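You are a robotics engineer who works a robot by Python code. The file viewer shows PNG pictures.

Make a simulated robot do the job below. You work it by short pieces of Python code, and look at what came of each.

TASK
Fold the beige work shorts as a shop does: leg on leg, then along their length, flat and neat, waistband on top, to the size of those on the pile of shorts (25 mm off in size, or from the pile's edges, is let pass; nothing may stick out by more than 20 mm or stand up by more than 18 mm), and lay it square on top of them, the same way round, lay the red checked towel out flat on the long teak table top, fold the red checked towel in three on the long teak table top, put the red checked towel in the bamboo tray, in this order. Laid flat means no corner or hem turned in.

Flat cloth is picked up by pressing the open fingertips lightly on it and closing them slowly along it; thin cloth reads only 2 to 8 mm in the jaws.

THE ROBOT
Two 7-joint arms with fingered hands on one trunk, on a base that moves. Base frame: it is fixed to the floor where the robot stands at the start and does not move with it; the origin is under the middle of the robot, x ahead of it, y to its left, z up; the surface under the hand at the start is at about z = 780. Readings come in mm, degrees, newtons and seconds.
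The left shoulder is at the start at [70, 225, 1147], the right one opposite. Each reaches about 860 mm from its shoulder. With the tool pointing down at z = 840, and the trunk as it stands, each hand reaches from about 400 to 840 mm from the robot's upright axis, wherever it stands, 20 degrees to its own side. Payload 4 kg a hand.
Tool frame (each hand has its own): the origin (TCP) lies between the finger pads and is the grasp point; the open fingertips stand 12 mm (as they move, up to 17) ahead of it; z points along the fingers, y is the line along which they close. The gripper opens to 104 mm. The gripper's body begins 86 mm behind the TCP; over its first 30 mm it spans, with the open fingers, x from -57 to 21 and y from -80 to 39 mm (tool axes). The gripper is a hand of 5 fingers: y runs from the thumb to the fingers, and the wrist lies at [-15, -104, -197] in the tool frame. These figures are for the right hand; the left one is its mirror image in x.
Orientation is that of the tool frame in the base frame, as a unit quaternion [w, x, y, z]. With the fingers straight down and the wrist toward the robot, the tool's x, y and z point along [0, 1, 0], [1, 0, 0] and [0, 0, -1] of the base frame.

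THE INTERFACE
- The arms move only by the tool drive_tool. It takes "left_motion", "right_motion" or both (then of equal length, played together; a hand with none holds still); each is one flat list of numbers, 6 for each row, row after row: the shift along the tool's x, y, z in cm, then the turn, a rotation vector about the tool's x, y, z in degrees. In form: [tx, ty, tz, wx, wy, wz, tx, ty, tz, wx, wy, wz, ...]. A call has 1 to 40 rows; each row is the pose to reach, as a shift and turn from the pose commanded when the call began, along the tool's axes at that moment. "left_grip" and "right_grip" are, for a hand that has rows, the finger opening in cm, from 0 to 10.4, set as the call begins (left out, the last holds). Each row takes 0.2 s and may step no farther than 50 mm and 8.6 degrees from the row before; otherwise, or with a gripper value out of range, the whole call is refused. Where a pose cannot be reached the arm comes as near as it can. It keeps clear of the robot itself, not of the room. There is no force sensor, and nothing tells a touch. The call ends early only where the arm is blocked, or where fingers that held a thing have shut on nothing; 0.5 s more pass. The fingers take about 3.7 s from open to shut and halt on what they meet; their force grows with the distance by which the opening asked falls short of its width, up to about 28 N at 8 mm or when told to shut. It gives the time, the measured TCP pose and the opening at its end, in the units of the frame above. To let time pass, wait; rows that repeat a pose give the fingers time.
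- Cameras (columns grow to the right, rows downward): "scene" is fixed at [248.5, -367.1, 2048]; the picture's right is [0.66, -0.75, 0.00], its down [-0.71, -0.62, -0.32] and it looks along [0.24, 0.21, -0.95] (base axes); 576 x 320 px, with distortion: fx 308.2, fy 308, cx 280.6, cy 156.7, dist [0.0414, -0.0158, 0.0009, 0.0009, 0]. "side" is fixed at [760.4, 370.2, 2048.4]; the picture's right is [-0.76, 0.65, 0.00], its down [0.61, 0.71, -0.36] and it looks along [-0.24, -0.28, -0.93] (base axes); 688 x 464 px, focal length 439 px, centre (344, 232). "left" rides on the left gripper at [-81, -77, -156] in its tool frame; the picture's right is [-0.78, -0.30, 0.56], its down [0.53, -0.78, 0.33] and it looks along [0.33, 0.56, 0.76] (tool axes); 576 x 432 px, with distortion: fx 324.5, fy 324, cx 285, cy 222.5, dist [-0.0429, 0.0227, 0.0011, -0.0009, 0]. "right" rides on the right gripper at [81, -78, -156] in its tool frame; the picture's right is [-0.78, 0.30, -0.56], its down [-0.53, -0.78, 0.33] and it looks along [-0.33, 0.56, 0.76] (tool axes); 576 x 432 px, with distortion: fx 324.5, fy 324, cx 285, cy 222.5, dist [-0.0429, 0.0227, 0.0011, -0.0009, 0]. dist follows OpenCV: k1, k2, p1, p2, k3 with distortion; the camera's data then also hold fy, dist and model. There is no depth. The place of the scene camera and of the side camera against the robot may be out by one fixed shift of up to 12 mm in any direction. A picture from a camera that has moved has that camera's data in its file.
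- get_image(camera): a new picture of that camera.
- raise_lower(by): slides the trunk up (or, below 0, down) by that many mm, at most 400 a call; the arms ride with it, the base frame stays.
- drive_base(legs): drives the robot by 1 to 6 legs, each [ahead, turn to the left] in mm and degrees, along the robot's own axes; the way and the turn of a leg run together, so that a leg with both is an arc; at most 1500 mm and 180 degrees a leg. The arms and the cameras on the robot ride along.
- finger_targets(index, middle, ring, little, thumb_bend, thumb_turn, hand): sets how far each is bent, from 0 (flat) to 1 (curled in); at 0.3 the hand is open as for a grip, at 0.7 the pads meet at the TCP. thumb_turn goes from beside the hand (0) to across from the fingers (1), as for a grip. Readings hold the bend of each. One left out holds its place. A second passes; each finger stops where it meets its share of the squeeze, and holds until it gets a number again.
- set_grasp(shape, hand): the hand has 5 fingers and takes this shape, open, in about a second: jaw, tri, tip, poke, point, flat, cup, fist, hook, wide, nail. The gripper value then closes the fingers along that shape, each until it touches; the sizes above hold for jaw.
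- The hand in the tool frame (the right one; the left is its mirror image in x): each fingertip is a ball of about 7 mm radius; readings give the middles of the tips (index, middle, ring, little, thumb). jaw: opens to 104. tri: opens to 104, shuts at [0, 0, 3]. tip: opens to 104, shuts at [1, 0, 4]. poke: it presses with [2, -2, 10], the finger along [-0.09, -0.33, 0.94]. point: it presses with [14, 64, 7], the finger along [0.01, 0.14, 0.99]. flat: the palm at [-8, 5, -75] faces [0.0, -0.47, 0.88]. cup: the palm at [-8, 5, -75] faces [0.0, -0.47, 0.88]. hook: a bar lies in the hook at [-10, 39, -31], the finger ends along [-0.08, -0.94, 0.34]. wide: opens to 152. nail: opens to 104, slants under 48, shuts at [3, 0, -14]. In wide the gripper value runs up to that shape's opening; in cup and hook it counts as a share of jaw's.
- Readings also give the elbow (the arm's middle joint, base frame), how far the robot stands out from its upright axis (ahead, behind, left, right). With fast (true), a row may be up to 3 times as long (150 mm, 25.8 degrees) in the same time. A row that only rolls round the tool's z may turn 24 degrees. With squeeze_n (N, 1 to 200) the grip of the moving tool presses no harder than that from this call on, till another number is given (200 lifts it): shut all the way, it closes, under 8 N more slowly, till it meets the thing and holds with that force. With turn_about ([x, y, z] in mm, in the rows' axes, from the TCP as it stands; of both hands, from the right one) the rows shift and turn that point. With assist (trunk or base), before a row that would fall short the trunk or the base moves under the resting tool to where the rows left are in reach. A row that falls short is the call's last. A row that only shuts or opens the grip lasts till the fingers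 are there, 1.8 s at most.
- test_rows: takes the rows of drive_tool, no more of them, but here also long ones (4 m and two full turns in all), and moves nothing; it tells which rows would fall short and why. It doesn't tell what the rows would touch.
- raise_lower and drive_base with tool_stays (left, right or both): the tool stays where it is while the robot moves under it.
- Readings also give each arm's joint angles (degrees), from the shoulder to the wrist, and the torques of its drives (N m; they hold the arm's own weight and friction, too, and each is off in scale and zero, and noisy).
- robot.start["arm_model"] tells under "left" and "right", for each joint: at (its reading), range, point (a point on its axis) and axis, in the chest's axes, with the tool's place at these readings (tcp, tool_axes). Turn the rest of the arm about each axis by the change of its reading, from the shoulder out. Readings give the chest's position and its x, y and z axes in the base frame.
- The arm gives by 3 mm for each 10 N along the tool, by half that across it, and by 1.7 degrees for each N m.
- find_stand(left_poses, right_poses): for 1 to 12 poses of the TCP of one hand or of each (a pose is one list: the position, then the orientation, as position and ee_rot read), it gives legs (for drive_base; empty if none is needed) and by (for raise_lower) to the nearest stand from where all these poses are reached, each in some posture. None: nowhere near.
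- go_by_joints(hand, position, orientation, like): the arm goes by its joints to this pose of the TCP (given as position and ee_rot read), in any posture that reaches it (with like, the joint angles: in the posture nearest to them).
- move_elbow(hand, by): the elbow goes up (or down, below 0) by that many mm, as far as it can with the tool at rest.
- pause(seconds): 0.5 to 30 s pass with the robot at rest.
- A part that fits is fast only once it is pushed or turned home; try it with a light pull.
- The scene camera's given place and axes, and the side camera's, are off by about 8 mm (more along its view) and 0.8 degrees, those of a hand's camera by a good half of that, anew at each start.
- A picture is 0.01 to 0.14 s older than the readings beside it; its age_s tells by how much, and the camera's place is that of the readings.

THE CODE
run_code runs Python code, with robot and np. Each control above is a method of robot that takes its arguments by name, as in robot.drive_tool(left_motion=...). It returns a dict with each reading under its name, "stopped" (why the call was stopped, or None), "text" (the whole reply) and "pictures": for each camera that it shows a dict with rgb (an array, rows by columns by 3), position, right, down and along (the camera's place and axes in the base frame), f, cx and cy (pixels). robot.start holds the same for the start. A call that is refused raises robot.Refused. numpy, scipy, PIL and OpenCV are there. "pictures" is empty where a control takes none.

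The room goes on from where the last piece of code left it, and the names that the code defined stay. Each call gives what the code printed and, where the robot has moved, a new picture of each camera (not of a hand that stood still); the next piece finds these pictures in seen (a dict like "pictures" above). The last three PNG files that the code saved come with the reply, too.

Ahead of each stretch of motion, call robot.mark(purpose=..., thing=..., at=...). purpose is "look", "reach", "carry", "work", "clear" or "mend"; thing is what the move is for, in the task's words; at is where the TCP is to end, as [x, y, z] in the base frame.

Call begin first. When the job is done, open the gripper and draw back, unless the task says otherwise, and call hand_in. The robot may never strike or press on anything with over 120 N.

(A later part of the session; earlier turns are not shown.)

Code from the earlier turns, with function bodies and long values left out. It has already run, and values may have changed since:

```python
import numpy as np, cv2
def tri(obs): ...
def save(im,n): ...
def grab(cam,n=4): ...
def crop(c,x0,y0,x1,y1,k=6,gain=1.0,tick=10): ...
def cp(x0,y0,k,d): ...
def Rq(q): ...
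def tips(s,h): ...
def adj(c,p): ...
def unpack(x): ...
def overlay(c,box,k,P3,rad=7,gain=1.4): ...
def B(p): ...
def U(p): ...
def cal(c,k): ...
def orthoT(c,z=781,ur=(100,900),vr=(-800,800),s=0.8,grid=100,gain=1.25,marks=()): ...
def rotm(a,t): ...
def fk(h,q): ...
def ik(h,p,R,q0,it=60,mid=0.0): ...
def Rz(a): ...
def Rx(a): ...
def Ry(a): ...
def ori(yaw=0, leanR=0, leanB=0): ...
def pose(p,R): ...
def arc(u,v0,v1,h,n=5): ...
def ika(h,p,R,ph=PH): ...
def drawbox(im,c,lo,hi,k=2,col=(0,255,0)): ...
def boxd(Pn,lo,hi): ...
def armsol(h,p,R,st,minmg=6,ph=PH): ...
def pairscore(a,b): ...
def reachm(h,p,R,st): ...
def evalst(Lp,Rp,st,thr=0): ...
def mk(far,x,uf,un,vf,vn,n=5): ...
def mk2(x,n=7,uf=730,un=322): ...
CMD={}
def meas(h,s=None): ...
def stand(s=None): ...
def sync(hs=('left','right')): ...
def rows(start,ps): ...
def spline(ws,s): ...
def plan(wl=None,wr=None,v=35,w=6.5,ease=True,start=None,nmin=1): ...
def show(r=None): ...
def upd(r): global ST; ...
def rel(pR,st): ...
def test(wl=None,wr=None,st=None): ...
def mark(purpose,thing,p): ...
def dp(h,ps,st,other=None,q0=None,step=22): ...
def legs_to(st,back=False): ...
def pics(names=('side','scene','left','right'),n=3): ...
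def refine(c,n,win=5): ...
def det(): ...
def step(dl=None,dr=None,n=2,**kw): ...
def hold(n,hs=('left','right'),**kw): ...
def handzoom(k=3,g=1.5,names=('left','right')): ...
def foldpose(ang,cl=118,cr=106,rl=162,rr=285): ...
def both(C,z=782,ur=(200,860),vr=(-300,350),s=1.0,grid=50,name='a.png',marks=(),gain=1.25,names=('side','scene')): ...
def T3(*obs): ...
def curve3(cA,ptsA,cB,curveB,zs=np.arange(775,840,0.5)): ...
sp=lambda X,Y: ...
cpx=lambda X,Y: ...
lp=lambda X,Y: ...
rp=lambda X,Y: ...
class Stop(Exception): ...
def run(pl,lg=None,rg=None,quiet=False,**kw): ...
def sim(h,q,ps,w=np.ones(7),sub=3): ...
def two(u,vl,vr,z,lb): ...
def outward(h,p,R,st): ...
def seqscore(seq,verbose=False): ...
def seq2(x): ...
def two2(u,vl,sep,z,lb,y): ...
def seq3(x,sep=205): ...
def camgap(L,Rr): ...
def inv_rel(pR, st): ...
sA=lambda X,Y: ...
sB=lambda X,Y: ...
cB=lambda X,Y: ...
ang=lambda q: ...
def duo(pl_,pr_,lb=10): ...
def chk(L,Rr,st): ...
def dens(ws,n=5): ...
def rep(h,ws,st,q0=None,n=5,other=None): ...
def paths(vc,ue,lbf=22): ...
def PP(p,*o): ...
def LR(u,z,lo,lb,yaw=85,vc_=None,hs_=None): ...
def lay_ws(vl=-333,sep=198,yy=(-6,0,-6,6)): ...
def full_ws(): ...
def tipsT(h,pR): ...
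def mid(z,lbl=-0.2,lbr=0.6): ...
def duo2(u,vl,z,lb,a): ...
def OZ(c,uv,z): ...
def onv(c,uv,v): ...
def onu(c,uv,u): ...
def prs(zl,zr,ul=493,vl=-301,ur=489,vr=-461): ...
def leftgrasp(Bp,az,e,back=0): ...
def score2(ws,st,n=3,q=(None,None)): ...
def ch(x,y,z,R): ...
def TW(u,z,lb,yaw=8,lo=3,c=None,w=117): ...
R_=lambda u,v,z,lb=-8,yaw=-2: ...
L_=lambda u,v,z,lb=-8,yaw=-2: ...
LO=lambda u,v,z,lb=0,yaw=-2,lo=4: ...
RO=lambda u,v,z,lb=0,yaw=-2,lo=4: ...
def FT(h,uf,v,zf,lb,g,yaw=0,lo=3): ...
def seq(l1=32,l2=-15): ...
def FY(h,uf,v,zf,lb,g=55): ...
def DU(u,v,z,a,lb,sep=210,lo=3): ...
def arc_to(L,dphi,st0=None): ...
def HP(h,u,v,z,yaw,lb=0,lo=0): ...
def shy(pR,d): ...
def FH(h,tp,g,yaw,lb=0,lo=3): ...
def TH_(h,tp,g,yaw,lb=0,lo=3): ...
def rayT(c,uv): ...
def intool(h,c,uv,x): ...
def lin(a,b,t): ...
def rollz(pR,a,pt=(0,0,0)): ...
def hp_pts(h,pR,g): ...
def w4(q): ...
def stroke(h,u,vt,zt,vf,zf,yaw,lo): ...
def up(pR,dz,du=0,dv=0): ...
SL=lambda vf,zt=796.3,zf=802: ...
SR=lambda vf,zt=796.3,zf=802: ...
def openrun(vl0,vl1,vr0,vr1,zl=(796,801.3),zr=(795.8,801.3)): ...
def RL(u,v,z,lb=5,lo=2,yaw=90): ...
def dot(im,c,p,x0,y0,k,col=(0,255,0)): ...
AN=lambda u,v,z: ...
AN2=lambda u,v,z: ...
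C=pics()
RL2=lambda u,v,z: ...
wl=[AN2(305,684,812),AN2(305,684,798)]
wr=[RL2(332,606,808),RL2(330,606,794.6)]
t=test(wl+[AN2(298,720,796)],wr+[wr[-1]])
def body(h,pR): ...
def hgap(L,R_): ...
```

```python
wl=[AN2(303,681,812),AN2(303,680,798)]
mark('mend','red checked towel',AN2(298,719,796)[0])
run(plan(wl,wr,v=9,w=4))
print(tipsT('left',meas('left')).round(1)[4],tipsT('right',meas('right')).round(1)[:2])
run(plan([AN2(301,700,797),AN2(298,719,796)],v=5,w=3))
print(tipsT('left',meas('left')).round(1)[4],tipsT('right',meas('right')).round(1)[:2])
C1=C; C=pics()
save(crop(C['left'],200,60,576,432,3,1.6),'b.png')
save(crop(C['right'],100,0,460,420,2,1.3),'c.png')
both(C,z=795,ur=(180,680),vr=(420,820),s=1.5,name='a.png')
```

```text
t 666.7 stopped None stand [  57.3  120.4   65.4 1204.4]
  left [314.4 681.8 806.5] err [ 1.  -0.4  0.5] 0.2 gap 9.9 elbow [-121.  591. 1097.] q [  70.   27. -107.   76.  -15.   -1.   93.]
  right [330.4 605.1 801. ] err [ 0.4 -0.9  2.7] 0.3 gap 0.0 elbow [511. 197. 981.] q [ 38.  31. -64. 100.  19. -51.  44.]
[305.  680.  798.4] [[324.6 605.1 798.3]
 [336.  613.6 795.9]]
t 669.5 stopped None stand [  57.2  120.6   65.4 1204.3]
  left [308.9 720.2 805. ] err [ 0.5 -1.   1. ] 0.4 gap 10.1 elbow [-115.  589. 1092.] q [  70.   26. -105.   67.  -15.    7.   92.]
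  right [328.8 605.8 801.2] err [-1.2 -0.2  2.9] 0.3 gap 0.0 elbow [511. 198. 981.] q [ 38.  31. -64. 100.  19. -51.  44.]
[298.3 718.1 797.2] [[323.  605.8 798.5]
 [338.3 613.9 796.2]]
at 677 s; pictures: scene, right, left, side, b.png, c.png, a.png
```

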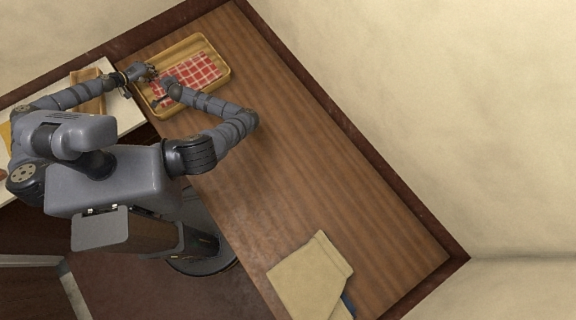

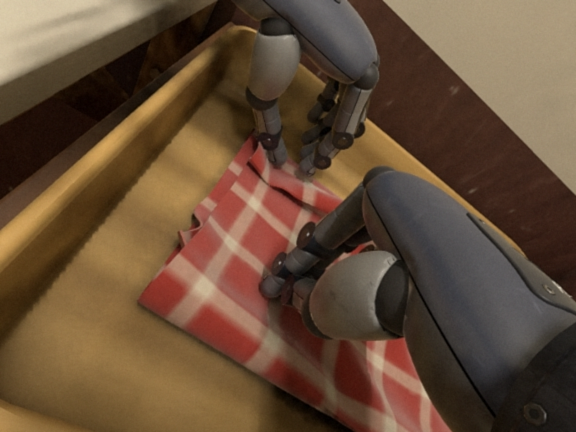

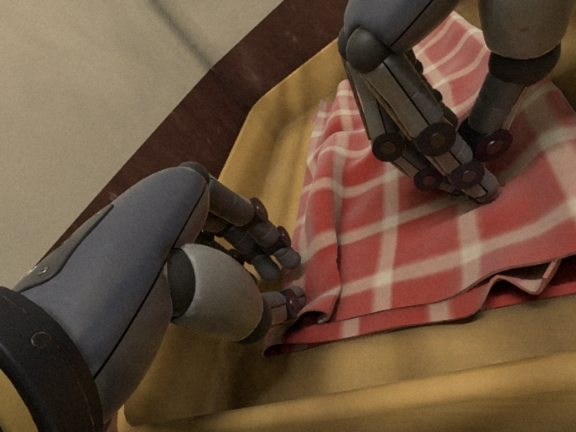

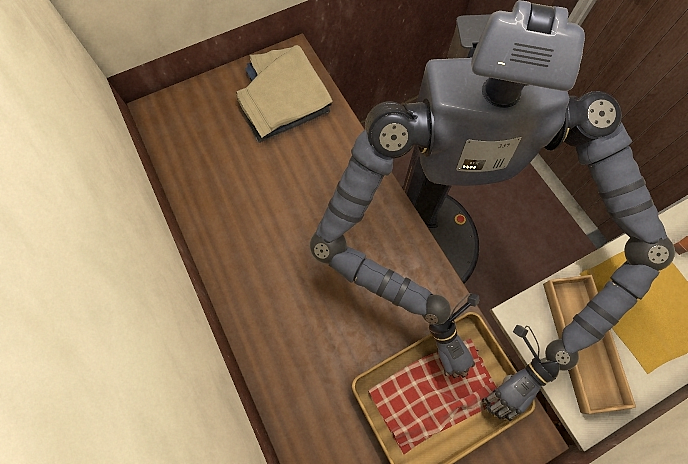

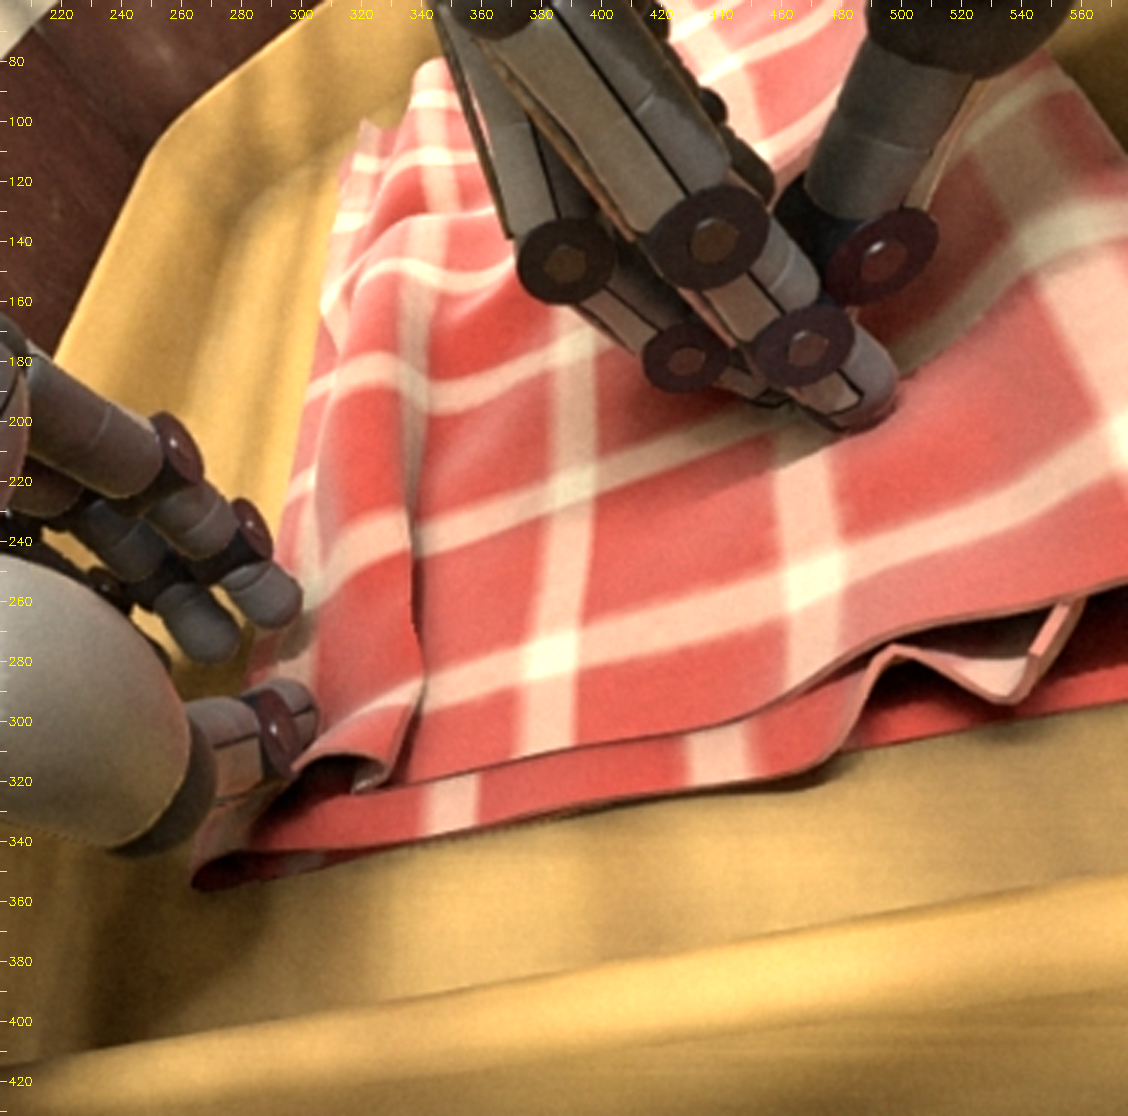

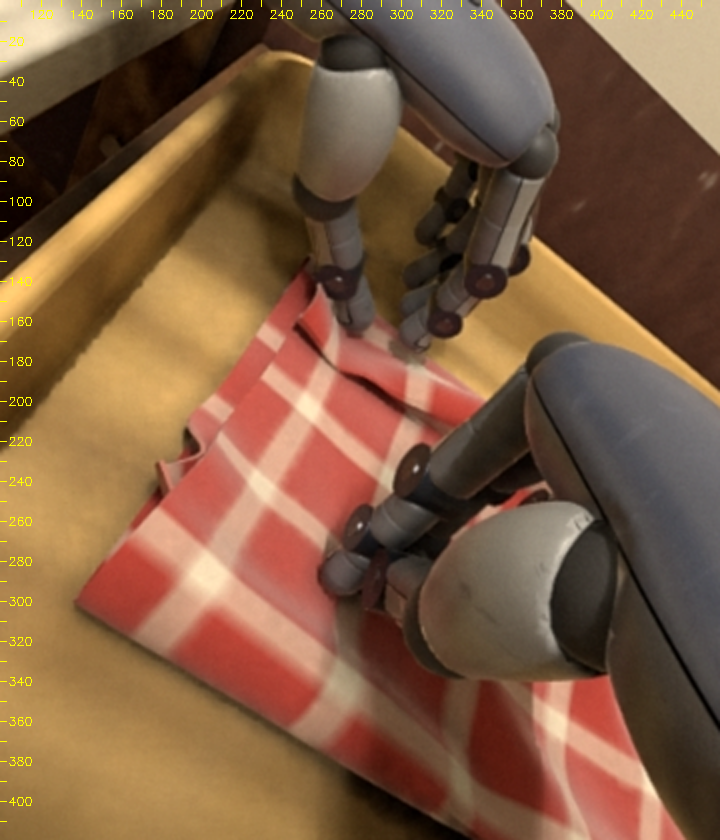

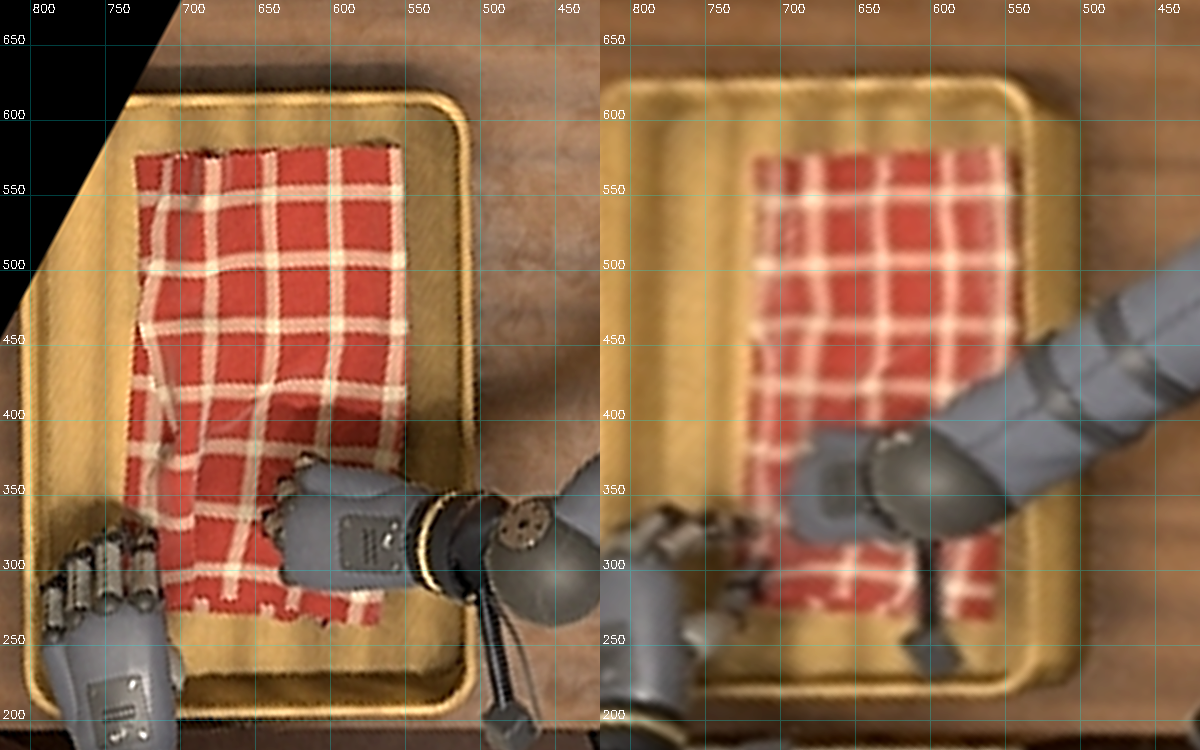

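```python
wr=[RL2(326,610,809),RL2(308,618,808),RL2(306,620,796.5)]
wl=[AN2(298,719,794.5)]*3
print([hgap(a,b) for a,b in zip(wl,wr)],camgap(wl[0],wr[-1]))
t=test(wl+[wl[-1]],wr+[RL2(304,588,796)])
if 'short' not in t:
    mark('mend','red checked towel',RL2(304,588,796)[0])
    run(plan(wl,wr,v=9,w=4))
    print(tipsT('left',meas('left')).round(1)[4],tipsT('right',meas('right')).round(1)[:2])
    run(plan(None,[RL2(304,590,796.2)],v=5,w=3))
print(tipsT('left',meas('left')).round(1)[4],tipsT('right',meas('right')).round(1)[:2])
C1=C; C=pics()
save(crop(C['left'],200,60,576,432,3,1.6),'b.png')
save(crop(C['right'],100,0,460,420,2,1.3),'c.png')
both(C,z=795,ur=(180,680),vr=(420,820),s=1.5,name='a.png')
```

```text
[(58, 8, 4), (49, 8, 5), (49, 4, 5)] 112.20430175109672
every row is in reach
left fingertips at the last pose, as now bent (base frame): [[479.0, 625.0, 804.0], [480.0, 641.0, 804.0], [478.0, 659.0, 808.0], [476.0, 673.0, 819.0], [456.0, 631.0, 795.0]]
right fingertips at the last pose, as now bent (base frame): [[425.0, 503.0, 796.0], [443.0, 508.0, 794.0], [459.0, 496.0, 798.0], [472.0, 492.0, 809.0], [436.0, 504.0, 800.0]]
t 681.4 stopped None stand [  57.2  120.7   65.4 1204.4]
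  left [308.6 720.8 804.5] err [ 0.2 -0.4  2. ] 0.2 gap 9.9 elbow [-114.  590. 1092.] q [  70.   26. -105.   67.  -15.    7.   92.]
  right [306.  619.5 801.2] err [-0.  -0.5  1. ] 0.3 gap 0.0 elbow [494. 215. 974.] q [ 39.  27. -64.  97.  17. -53.  44.]
[299.4 719.1 797.8] [[297.4 616.7 798.4]
 [319.3 625.6 796.1]]
t 683.7 stopped None stand [  57.4  120.7   65.4 1204.4]
  left [309.2 720.9 804.6] err [ 0.7 -0.4  2.1] 0.2 gap 10.9 elbow [-114.  590. 1092.] q [  70.   26. -105.   67.  -15.    7.   92.]
  right [304.4 589.6 800.9] err [ 0.4 -0.4  1. ] 0.3 gap 0.0 elbow [501. 191. 969.] q [ 36.  30. -64. 103.  14. -54.  46.]
[298.9 718.8 796. ] [[298.6 589.1 797.3]
 [316.2 593.7 796.4]]
at 691 s; pictures: scene, right, side, b.png, c.png, a.png
```

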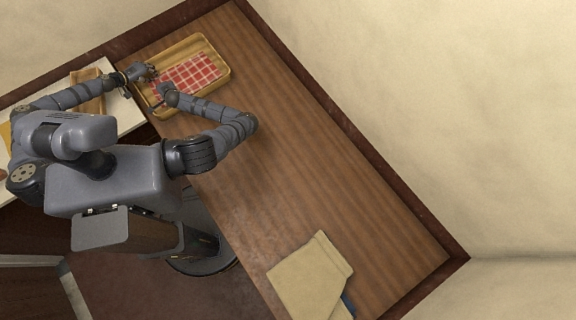

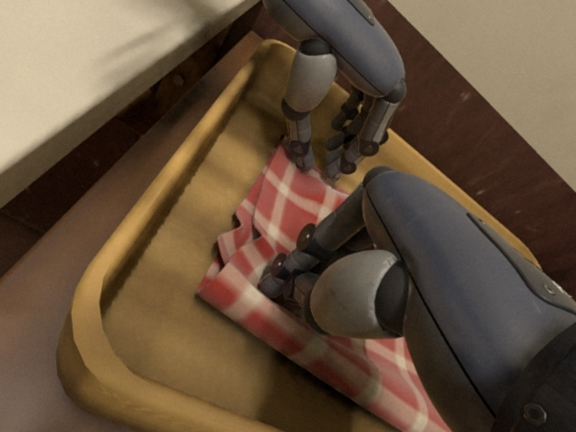

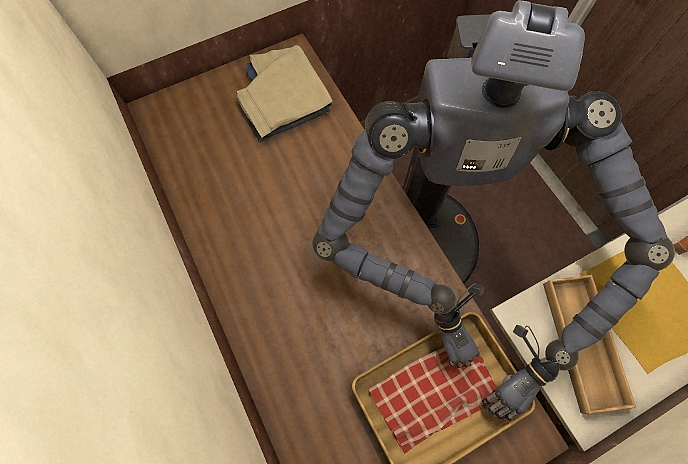

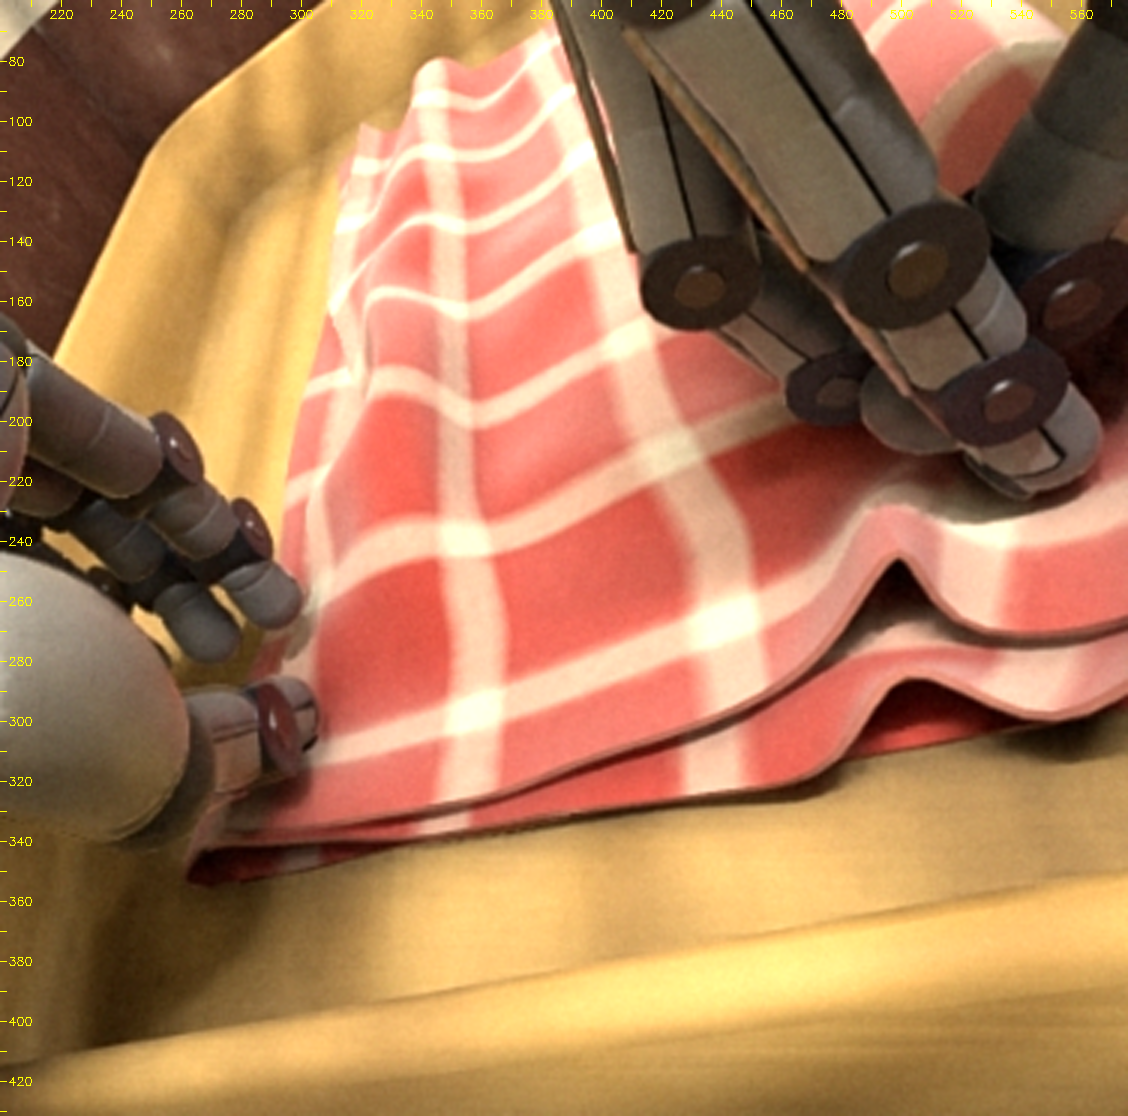

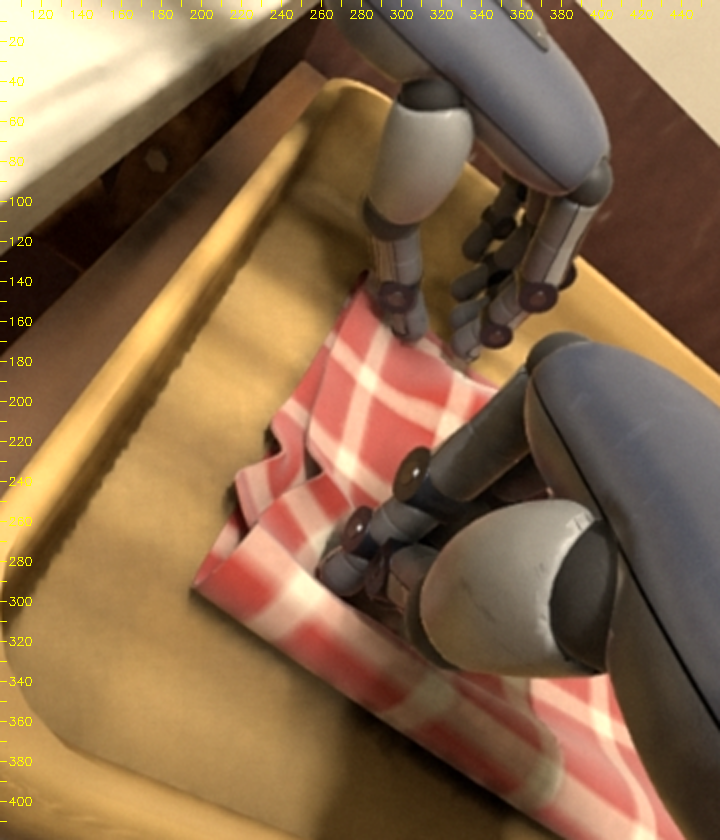

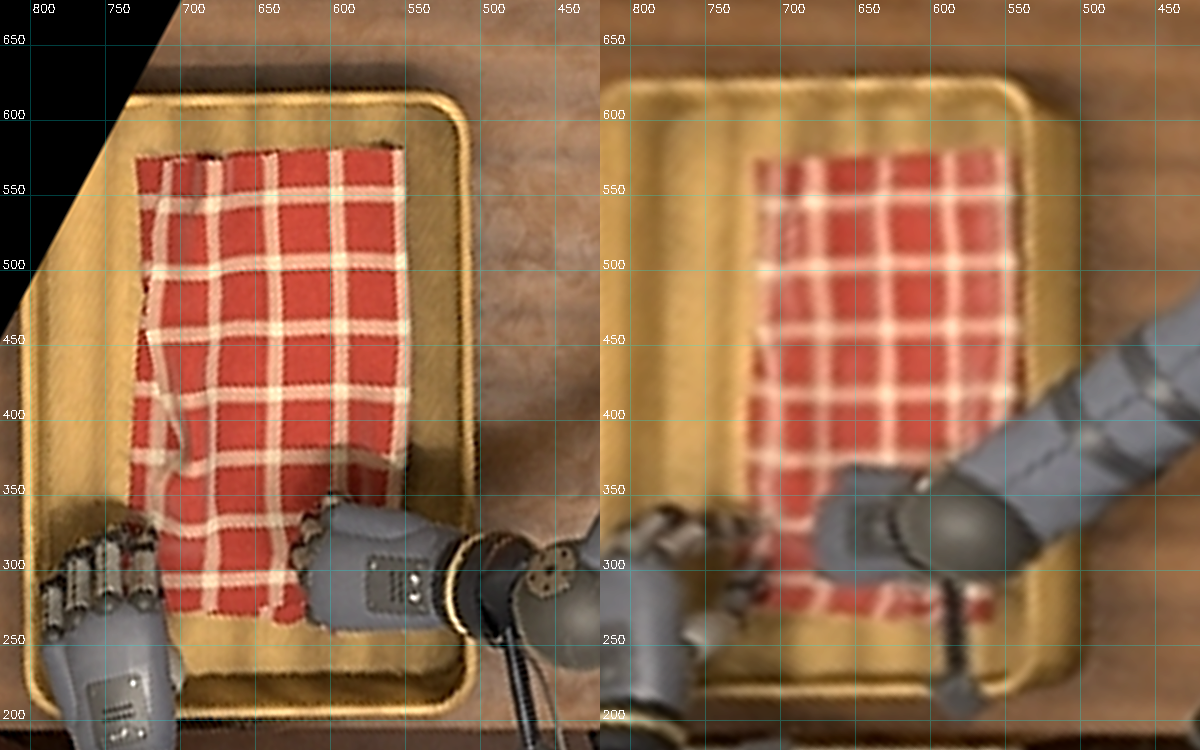

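```python
wr=[RL2(304,584,798.6),RL2(304,566,797.8),RL2(304,551,797.2)]
t=test(None,wr)
if 'short' not in t:
    run(plan(None,wr,v=6,w=3))
C2=pics(('left','right'))
save(np.hstack([crop(C2['left'],250,100,576,400,2,1.6),crop(C2['right'],100,100,426,400,2,1.3)]),'c.png')
wl=[AN2(300,718,812),TH_('left',(345,708,826),10,15,27,1),TH_('left',(383,697,820),10,17,28,1)]
wr=[RL2(308,556,812),RL2(350,590,826),RL2(388,615,818)]
print(score2([(CMD['left'],CMD['right'])]+list(zip(wl,wr)),stand()),[hgap(a,b) for a,b in zip(wl,wr)])
t=test(wl,wr)
if 'short' not in t:
    mark('mend','red checked towel',wl[-1][0])
    run(plan(wl,wr,v=18,w=5))
C1=C; C=pics()
save(crop(C['left'],200,60,576,432,3,1.6),'b.png')
both(C,z=795,ur=(180,680),vr=(420,820),s=1.5,name='a.png')
```

```text
every row is in reach
right fingertips at the last pose, as now bent (base frame): [[416.0, 466.0, 797.0], [435.0, 467.0, 795.0], [450.0, 460.0, 799.0], [464.0, 456.0, 810.0], [427.0, 474.0, 804.0]]
t 695.5 stopped None stand [  57.4  121.    65.4 1204. ]
  left [309.3 720.5 804.3] err [ 0.8 -0.7  1.8] 0.4 gap 10.7 elbow [-114.  590. 1092.] q [  70.   26. -105.   67.  -15.    7.   92.]
  right [304.  550.4 801.2] err [ 0.  -0.6  0.3] 0.2 gap 0.0 elbow [514. 161. 970.] q [ 32.  35. -64. 111.  12. -56.  49.]
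(57, 4, 67) [(84, 19, 8), (65, 13, 4), (35, 4, 5)]
every row is in reach
left fingertips at the last pose, as now bent (base frame): [[557.0, 586.0, 831.0], [556.0, 602.0, 831.0], [553.0, 619.0, 834.0], [548.0, 633.0, 845.0], [534.0, 590.0, 820.0]]
right fingertips at the last pose, as now bent (base frame): [[513.0, 509.0, 818.0], [532.0, 510.0, 816.0], [547.0, 503.0, 820.0], [561.0, 499.0, 831.0], [523.0, 517.0, 825.0]]
t 702.3 stopped None stand [  57.8  121.5   65.4 1203.1]
  left [393.5 700.3 828.6] err [ 0.9  0.3 -0.2] 0.4 gap 9.7 elbow [ -57.  583. 1088.] q [  70.   16. -104.   63.  -12.   -2.   94.]
  right [388.7 614.7 821.1] err [ 0.7 -0.3 -0.6] 0.3 gap 0.0 elbow [ 539.  191. 1008.] q [ 43.  37. -63.  97.  30. -47.  37.]
at 703 s; pictures: scene, right, left, side, c.png, b.png, a.png
```

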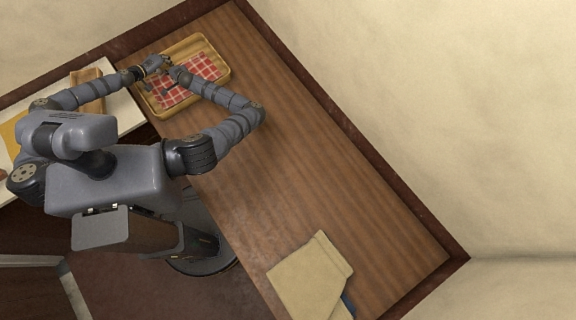

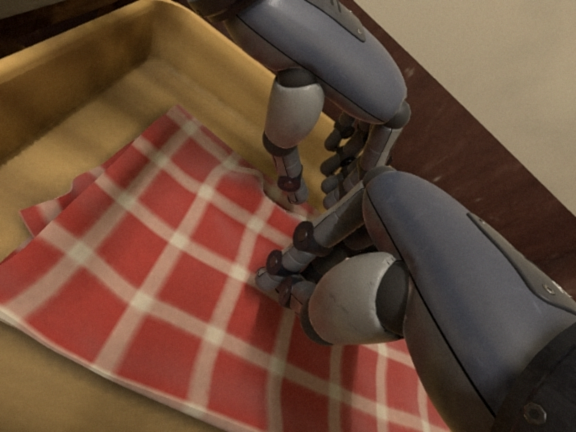

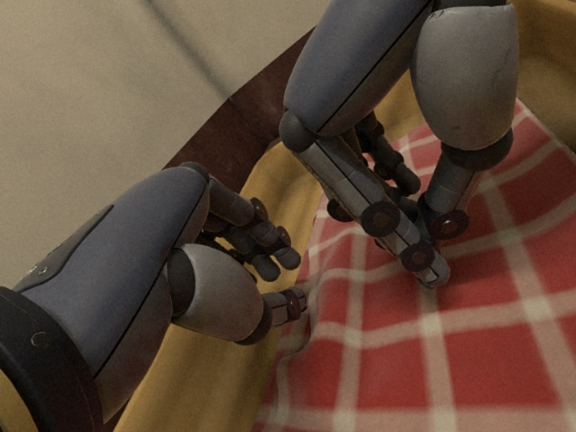

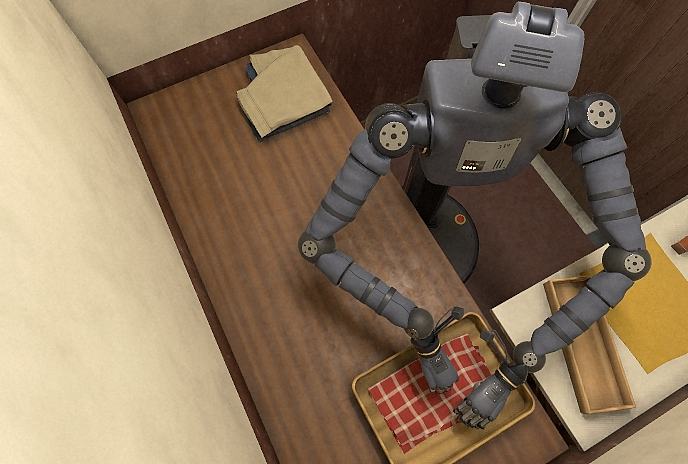

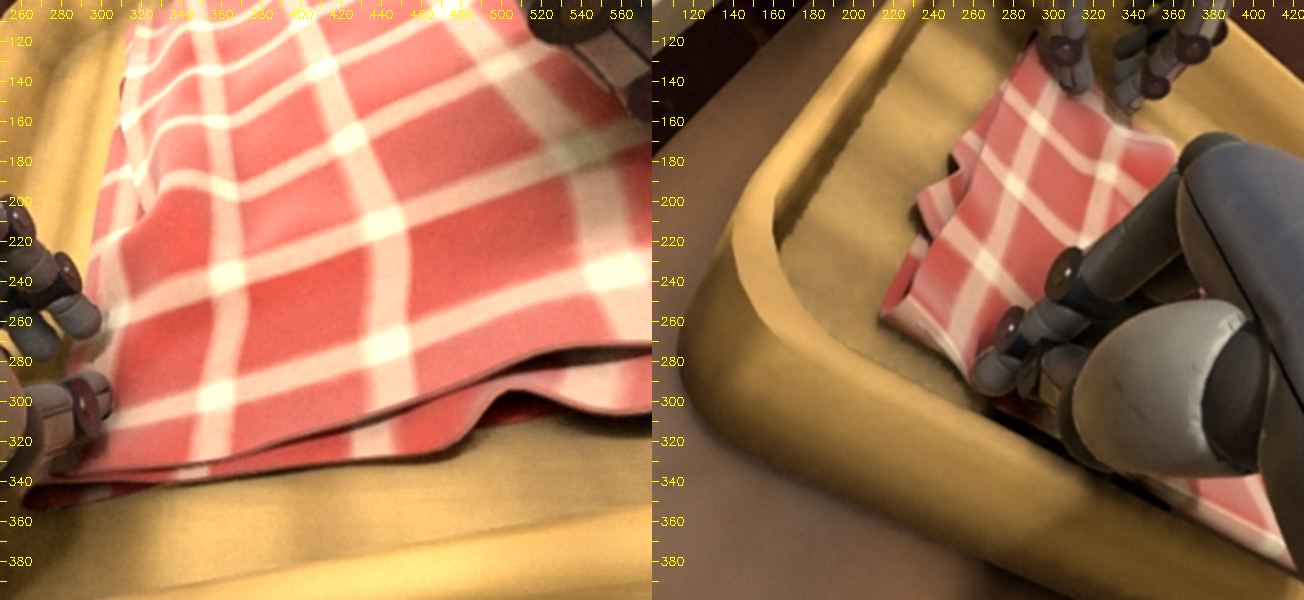

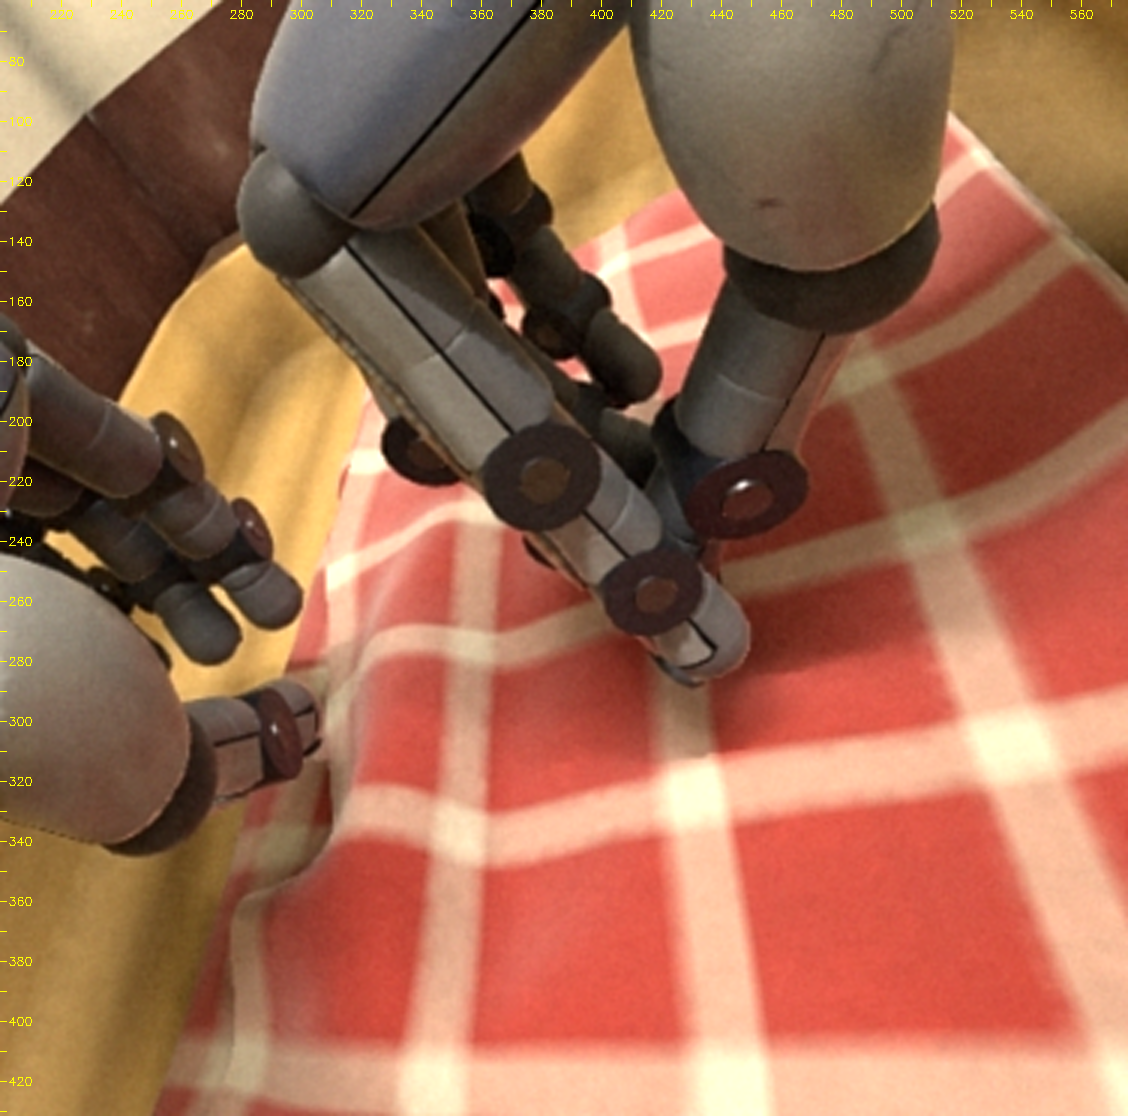

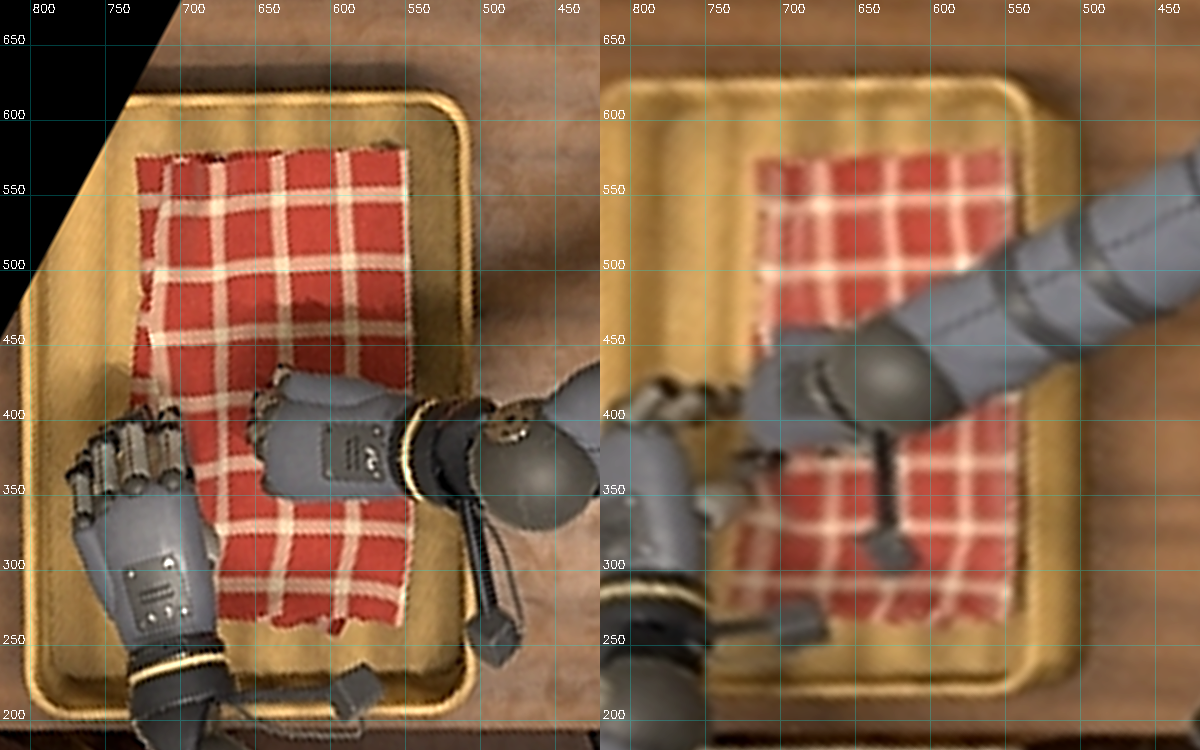

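```python
save(crop(C['left'],250,230,380,432,6,1.8),'b.png')
save(crop(C['right'],190,120,330,240,8,1.5),'c.png')
for nm,a,b in [('2-3',(353,340),(236,226)),('2-4',(359,274),(281,256)),('r3',(322,330),(258,180)),('h2',(274,414),(230,163))]:
    print(nm,end=' '); T3((C['left'],a),(C['right'],b))
for uv in [(308,335),(280,360),(312,290),(311,252),(276,414),(322,327)]: print(uv,[OZ(C['left'],uv,z).round(0) for z in (793,800,806)])
```

```text
2-3 [353.8 654.2 807.1] [6.4, 6.4]
2-4 [389.6 650.3 810.6] [7.2, 7.2]
r3 [343.  653.6 842.3] [0.8, 0.8]
h2 [329.9 711.1 795.5] [1.5, 1.5]
(308, 335) [array([377., 702., 793.]), array([372., 696., 800.]), array([367., 691., 806.])]
(280, 360) [array([363., 721., 793.]), array([359., 714., 800.]), array([355., 708., 806.])]
(312, 290) [array([412., 706., 793.]), array([405., 700., 800.]), array([399., 695., 806.])]
(311, 252) [array([452., 715., 793.]), array([443., 708., 800.]), array([436., 703., 806.])]
(276, 414) [array([332., 714., 793.]), array([329., 707., 800.]), array([327., 702., 806.])]
(322, 327) [array([380., 692., 793.]), array([375., 687., 800.]), array([371., 682., 806.])]
at 703 s; pictures: b.png, c.png
```

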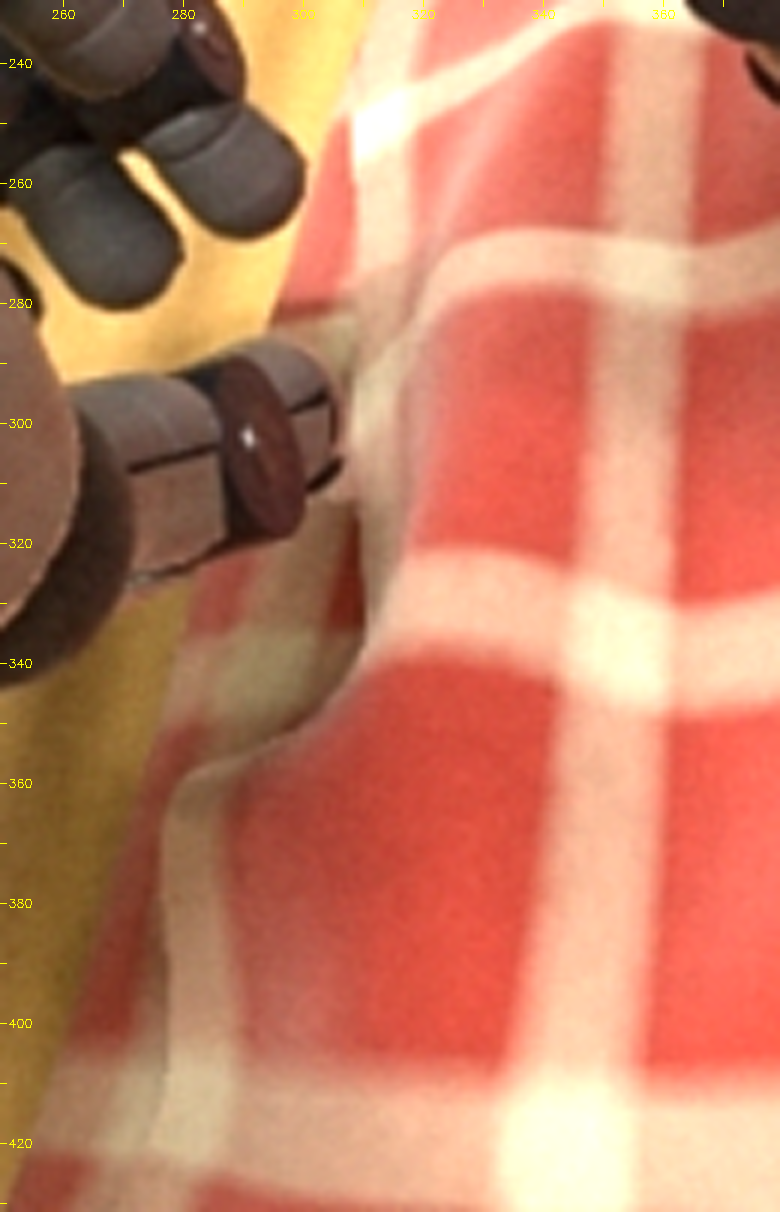

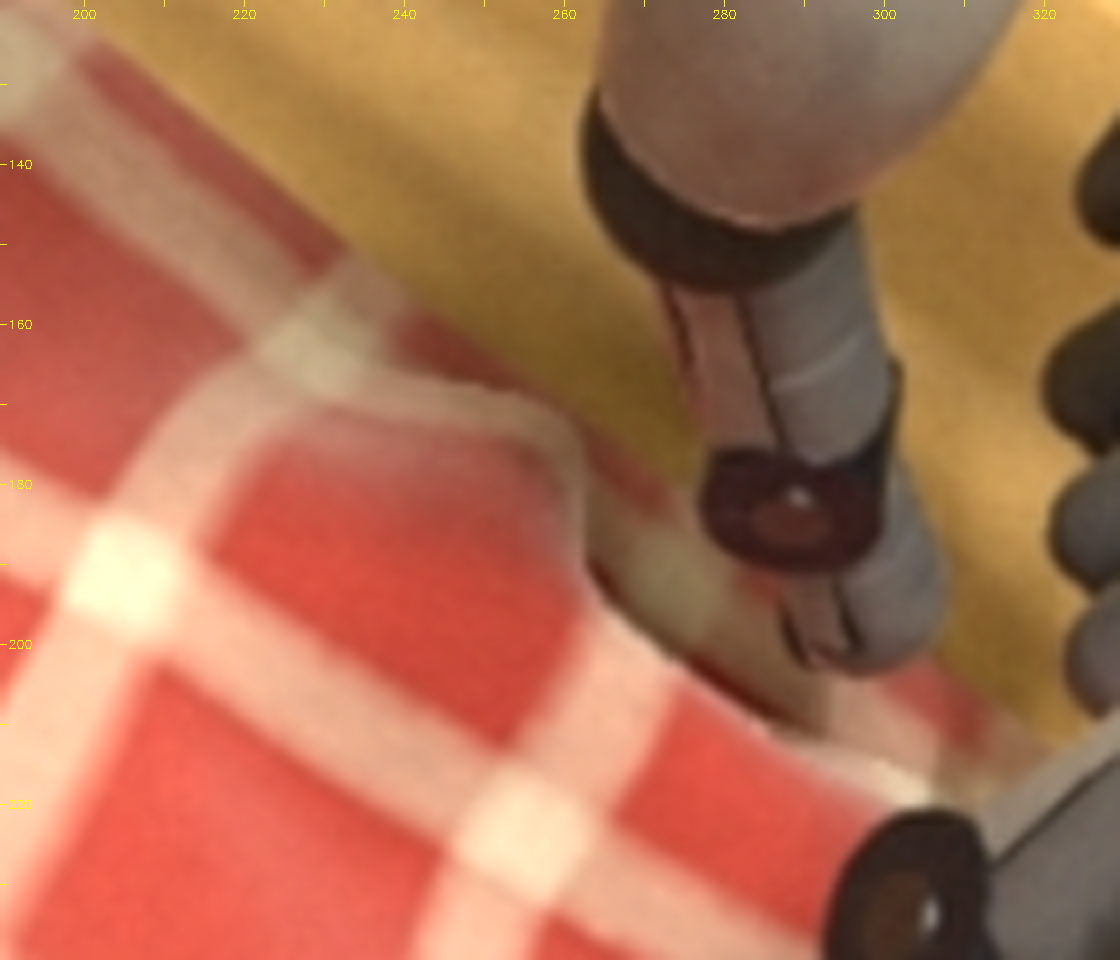

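```python
AN3=lambda u,v,z: TH_('left',(u,v,z),10,18,30,1)
wl=[AN3(404,704,812),AN3(405,703,796.3)]; wr=[RL2(404,622,808),RL2(404,622,795)]
print([hgap(a,b) for a,b in zip(wl,wr)])
t=test(wl+[AN3(411,721,796)],wr+[wr[-1]])
if 'short' not in t:
    mark('mend','red checked towel',AN3(411,721,796)[0])
    run(plan(wl,wr,v=9,w=4),quiet=True)
    run(plan([AN3(411,721,796)],v=5,w=3))
print(tipsT('left',meas('left')).round(1)[4],tipsT('right',meas('right')).round(1)[:2])
C1=C; C=pics()
save(crop(C['left'],230,200,430,432,4,1.7),'b.png')
save(crop(C['right'],120,60,340,260,5,1.5),'c.png')
```

```text
[(32, 13, 4), (31, 13, 4)]
every row is in reach
left fingertips at the last pose, as now bent (base frame): [[589.0, 603.0, 808.0], [588.0, 620.0, 808.0], [585.0, 637.0, 811.0], [579.0, 650.0, 822.0], [566.0, 607.0, 796.0]]
right fingertips at the last pose, as now bent (base frame): [[527.0, 516.0, 795.0], [549.0, 514.0, 793.0], [565.0, 510.0, 798.0], [579.0, 506.0, 809.0], [538.0, 516.0, 801.0]]
t 706.3 stopped None stand [  57.2  120.5   65.4 1203.1]
  left [421.2 722.8 805.9] err [ 1.  -1.3  0.8] 0.2 gap 11.1 elbow [ -16.  554. 1051.] q [ 63.   7. -93.  46. -16.   6.  89.]
  right [405.3 622.1 800.7] err [1.3 0.1 2. ] 0.5 gap 0.0 elbow [ 536.  192. 1005.] q [ 43.  36. -63.  92.  31. -42.  34.]
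[411.9 719.1 797. ] [[398.8 622.7 798.4]
 [417.  627.3 795.7]]
at 714 s; pictures: scene, right, left, side, b.png, c.png
```

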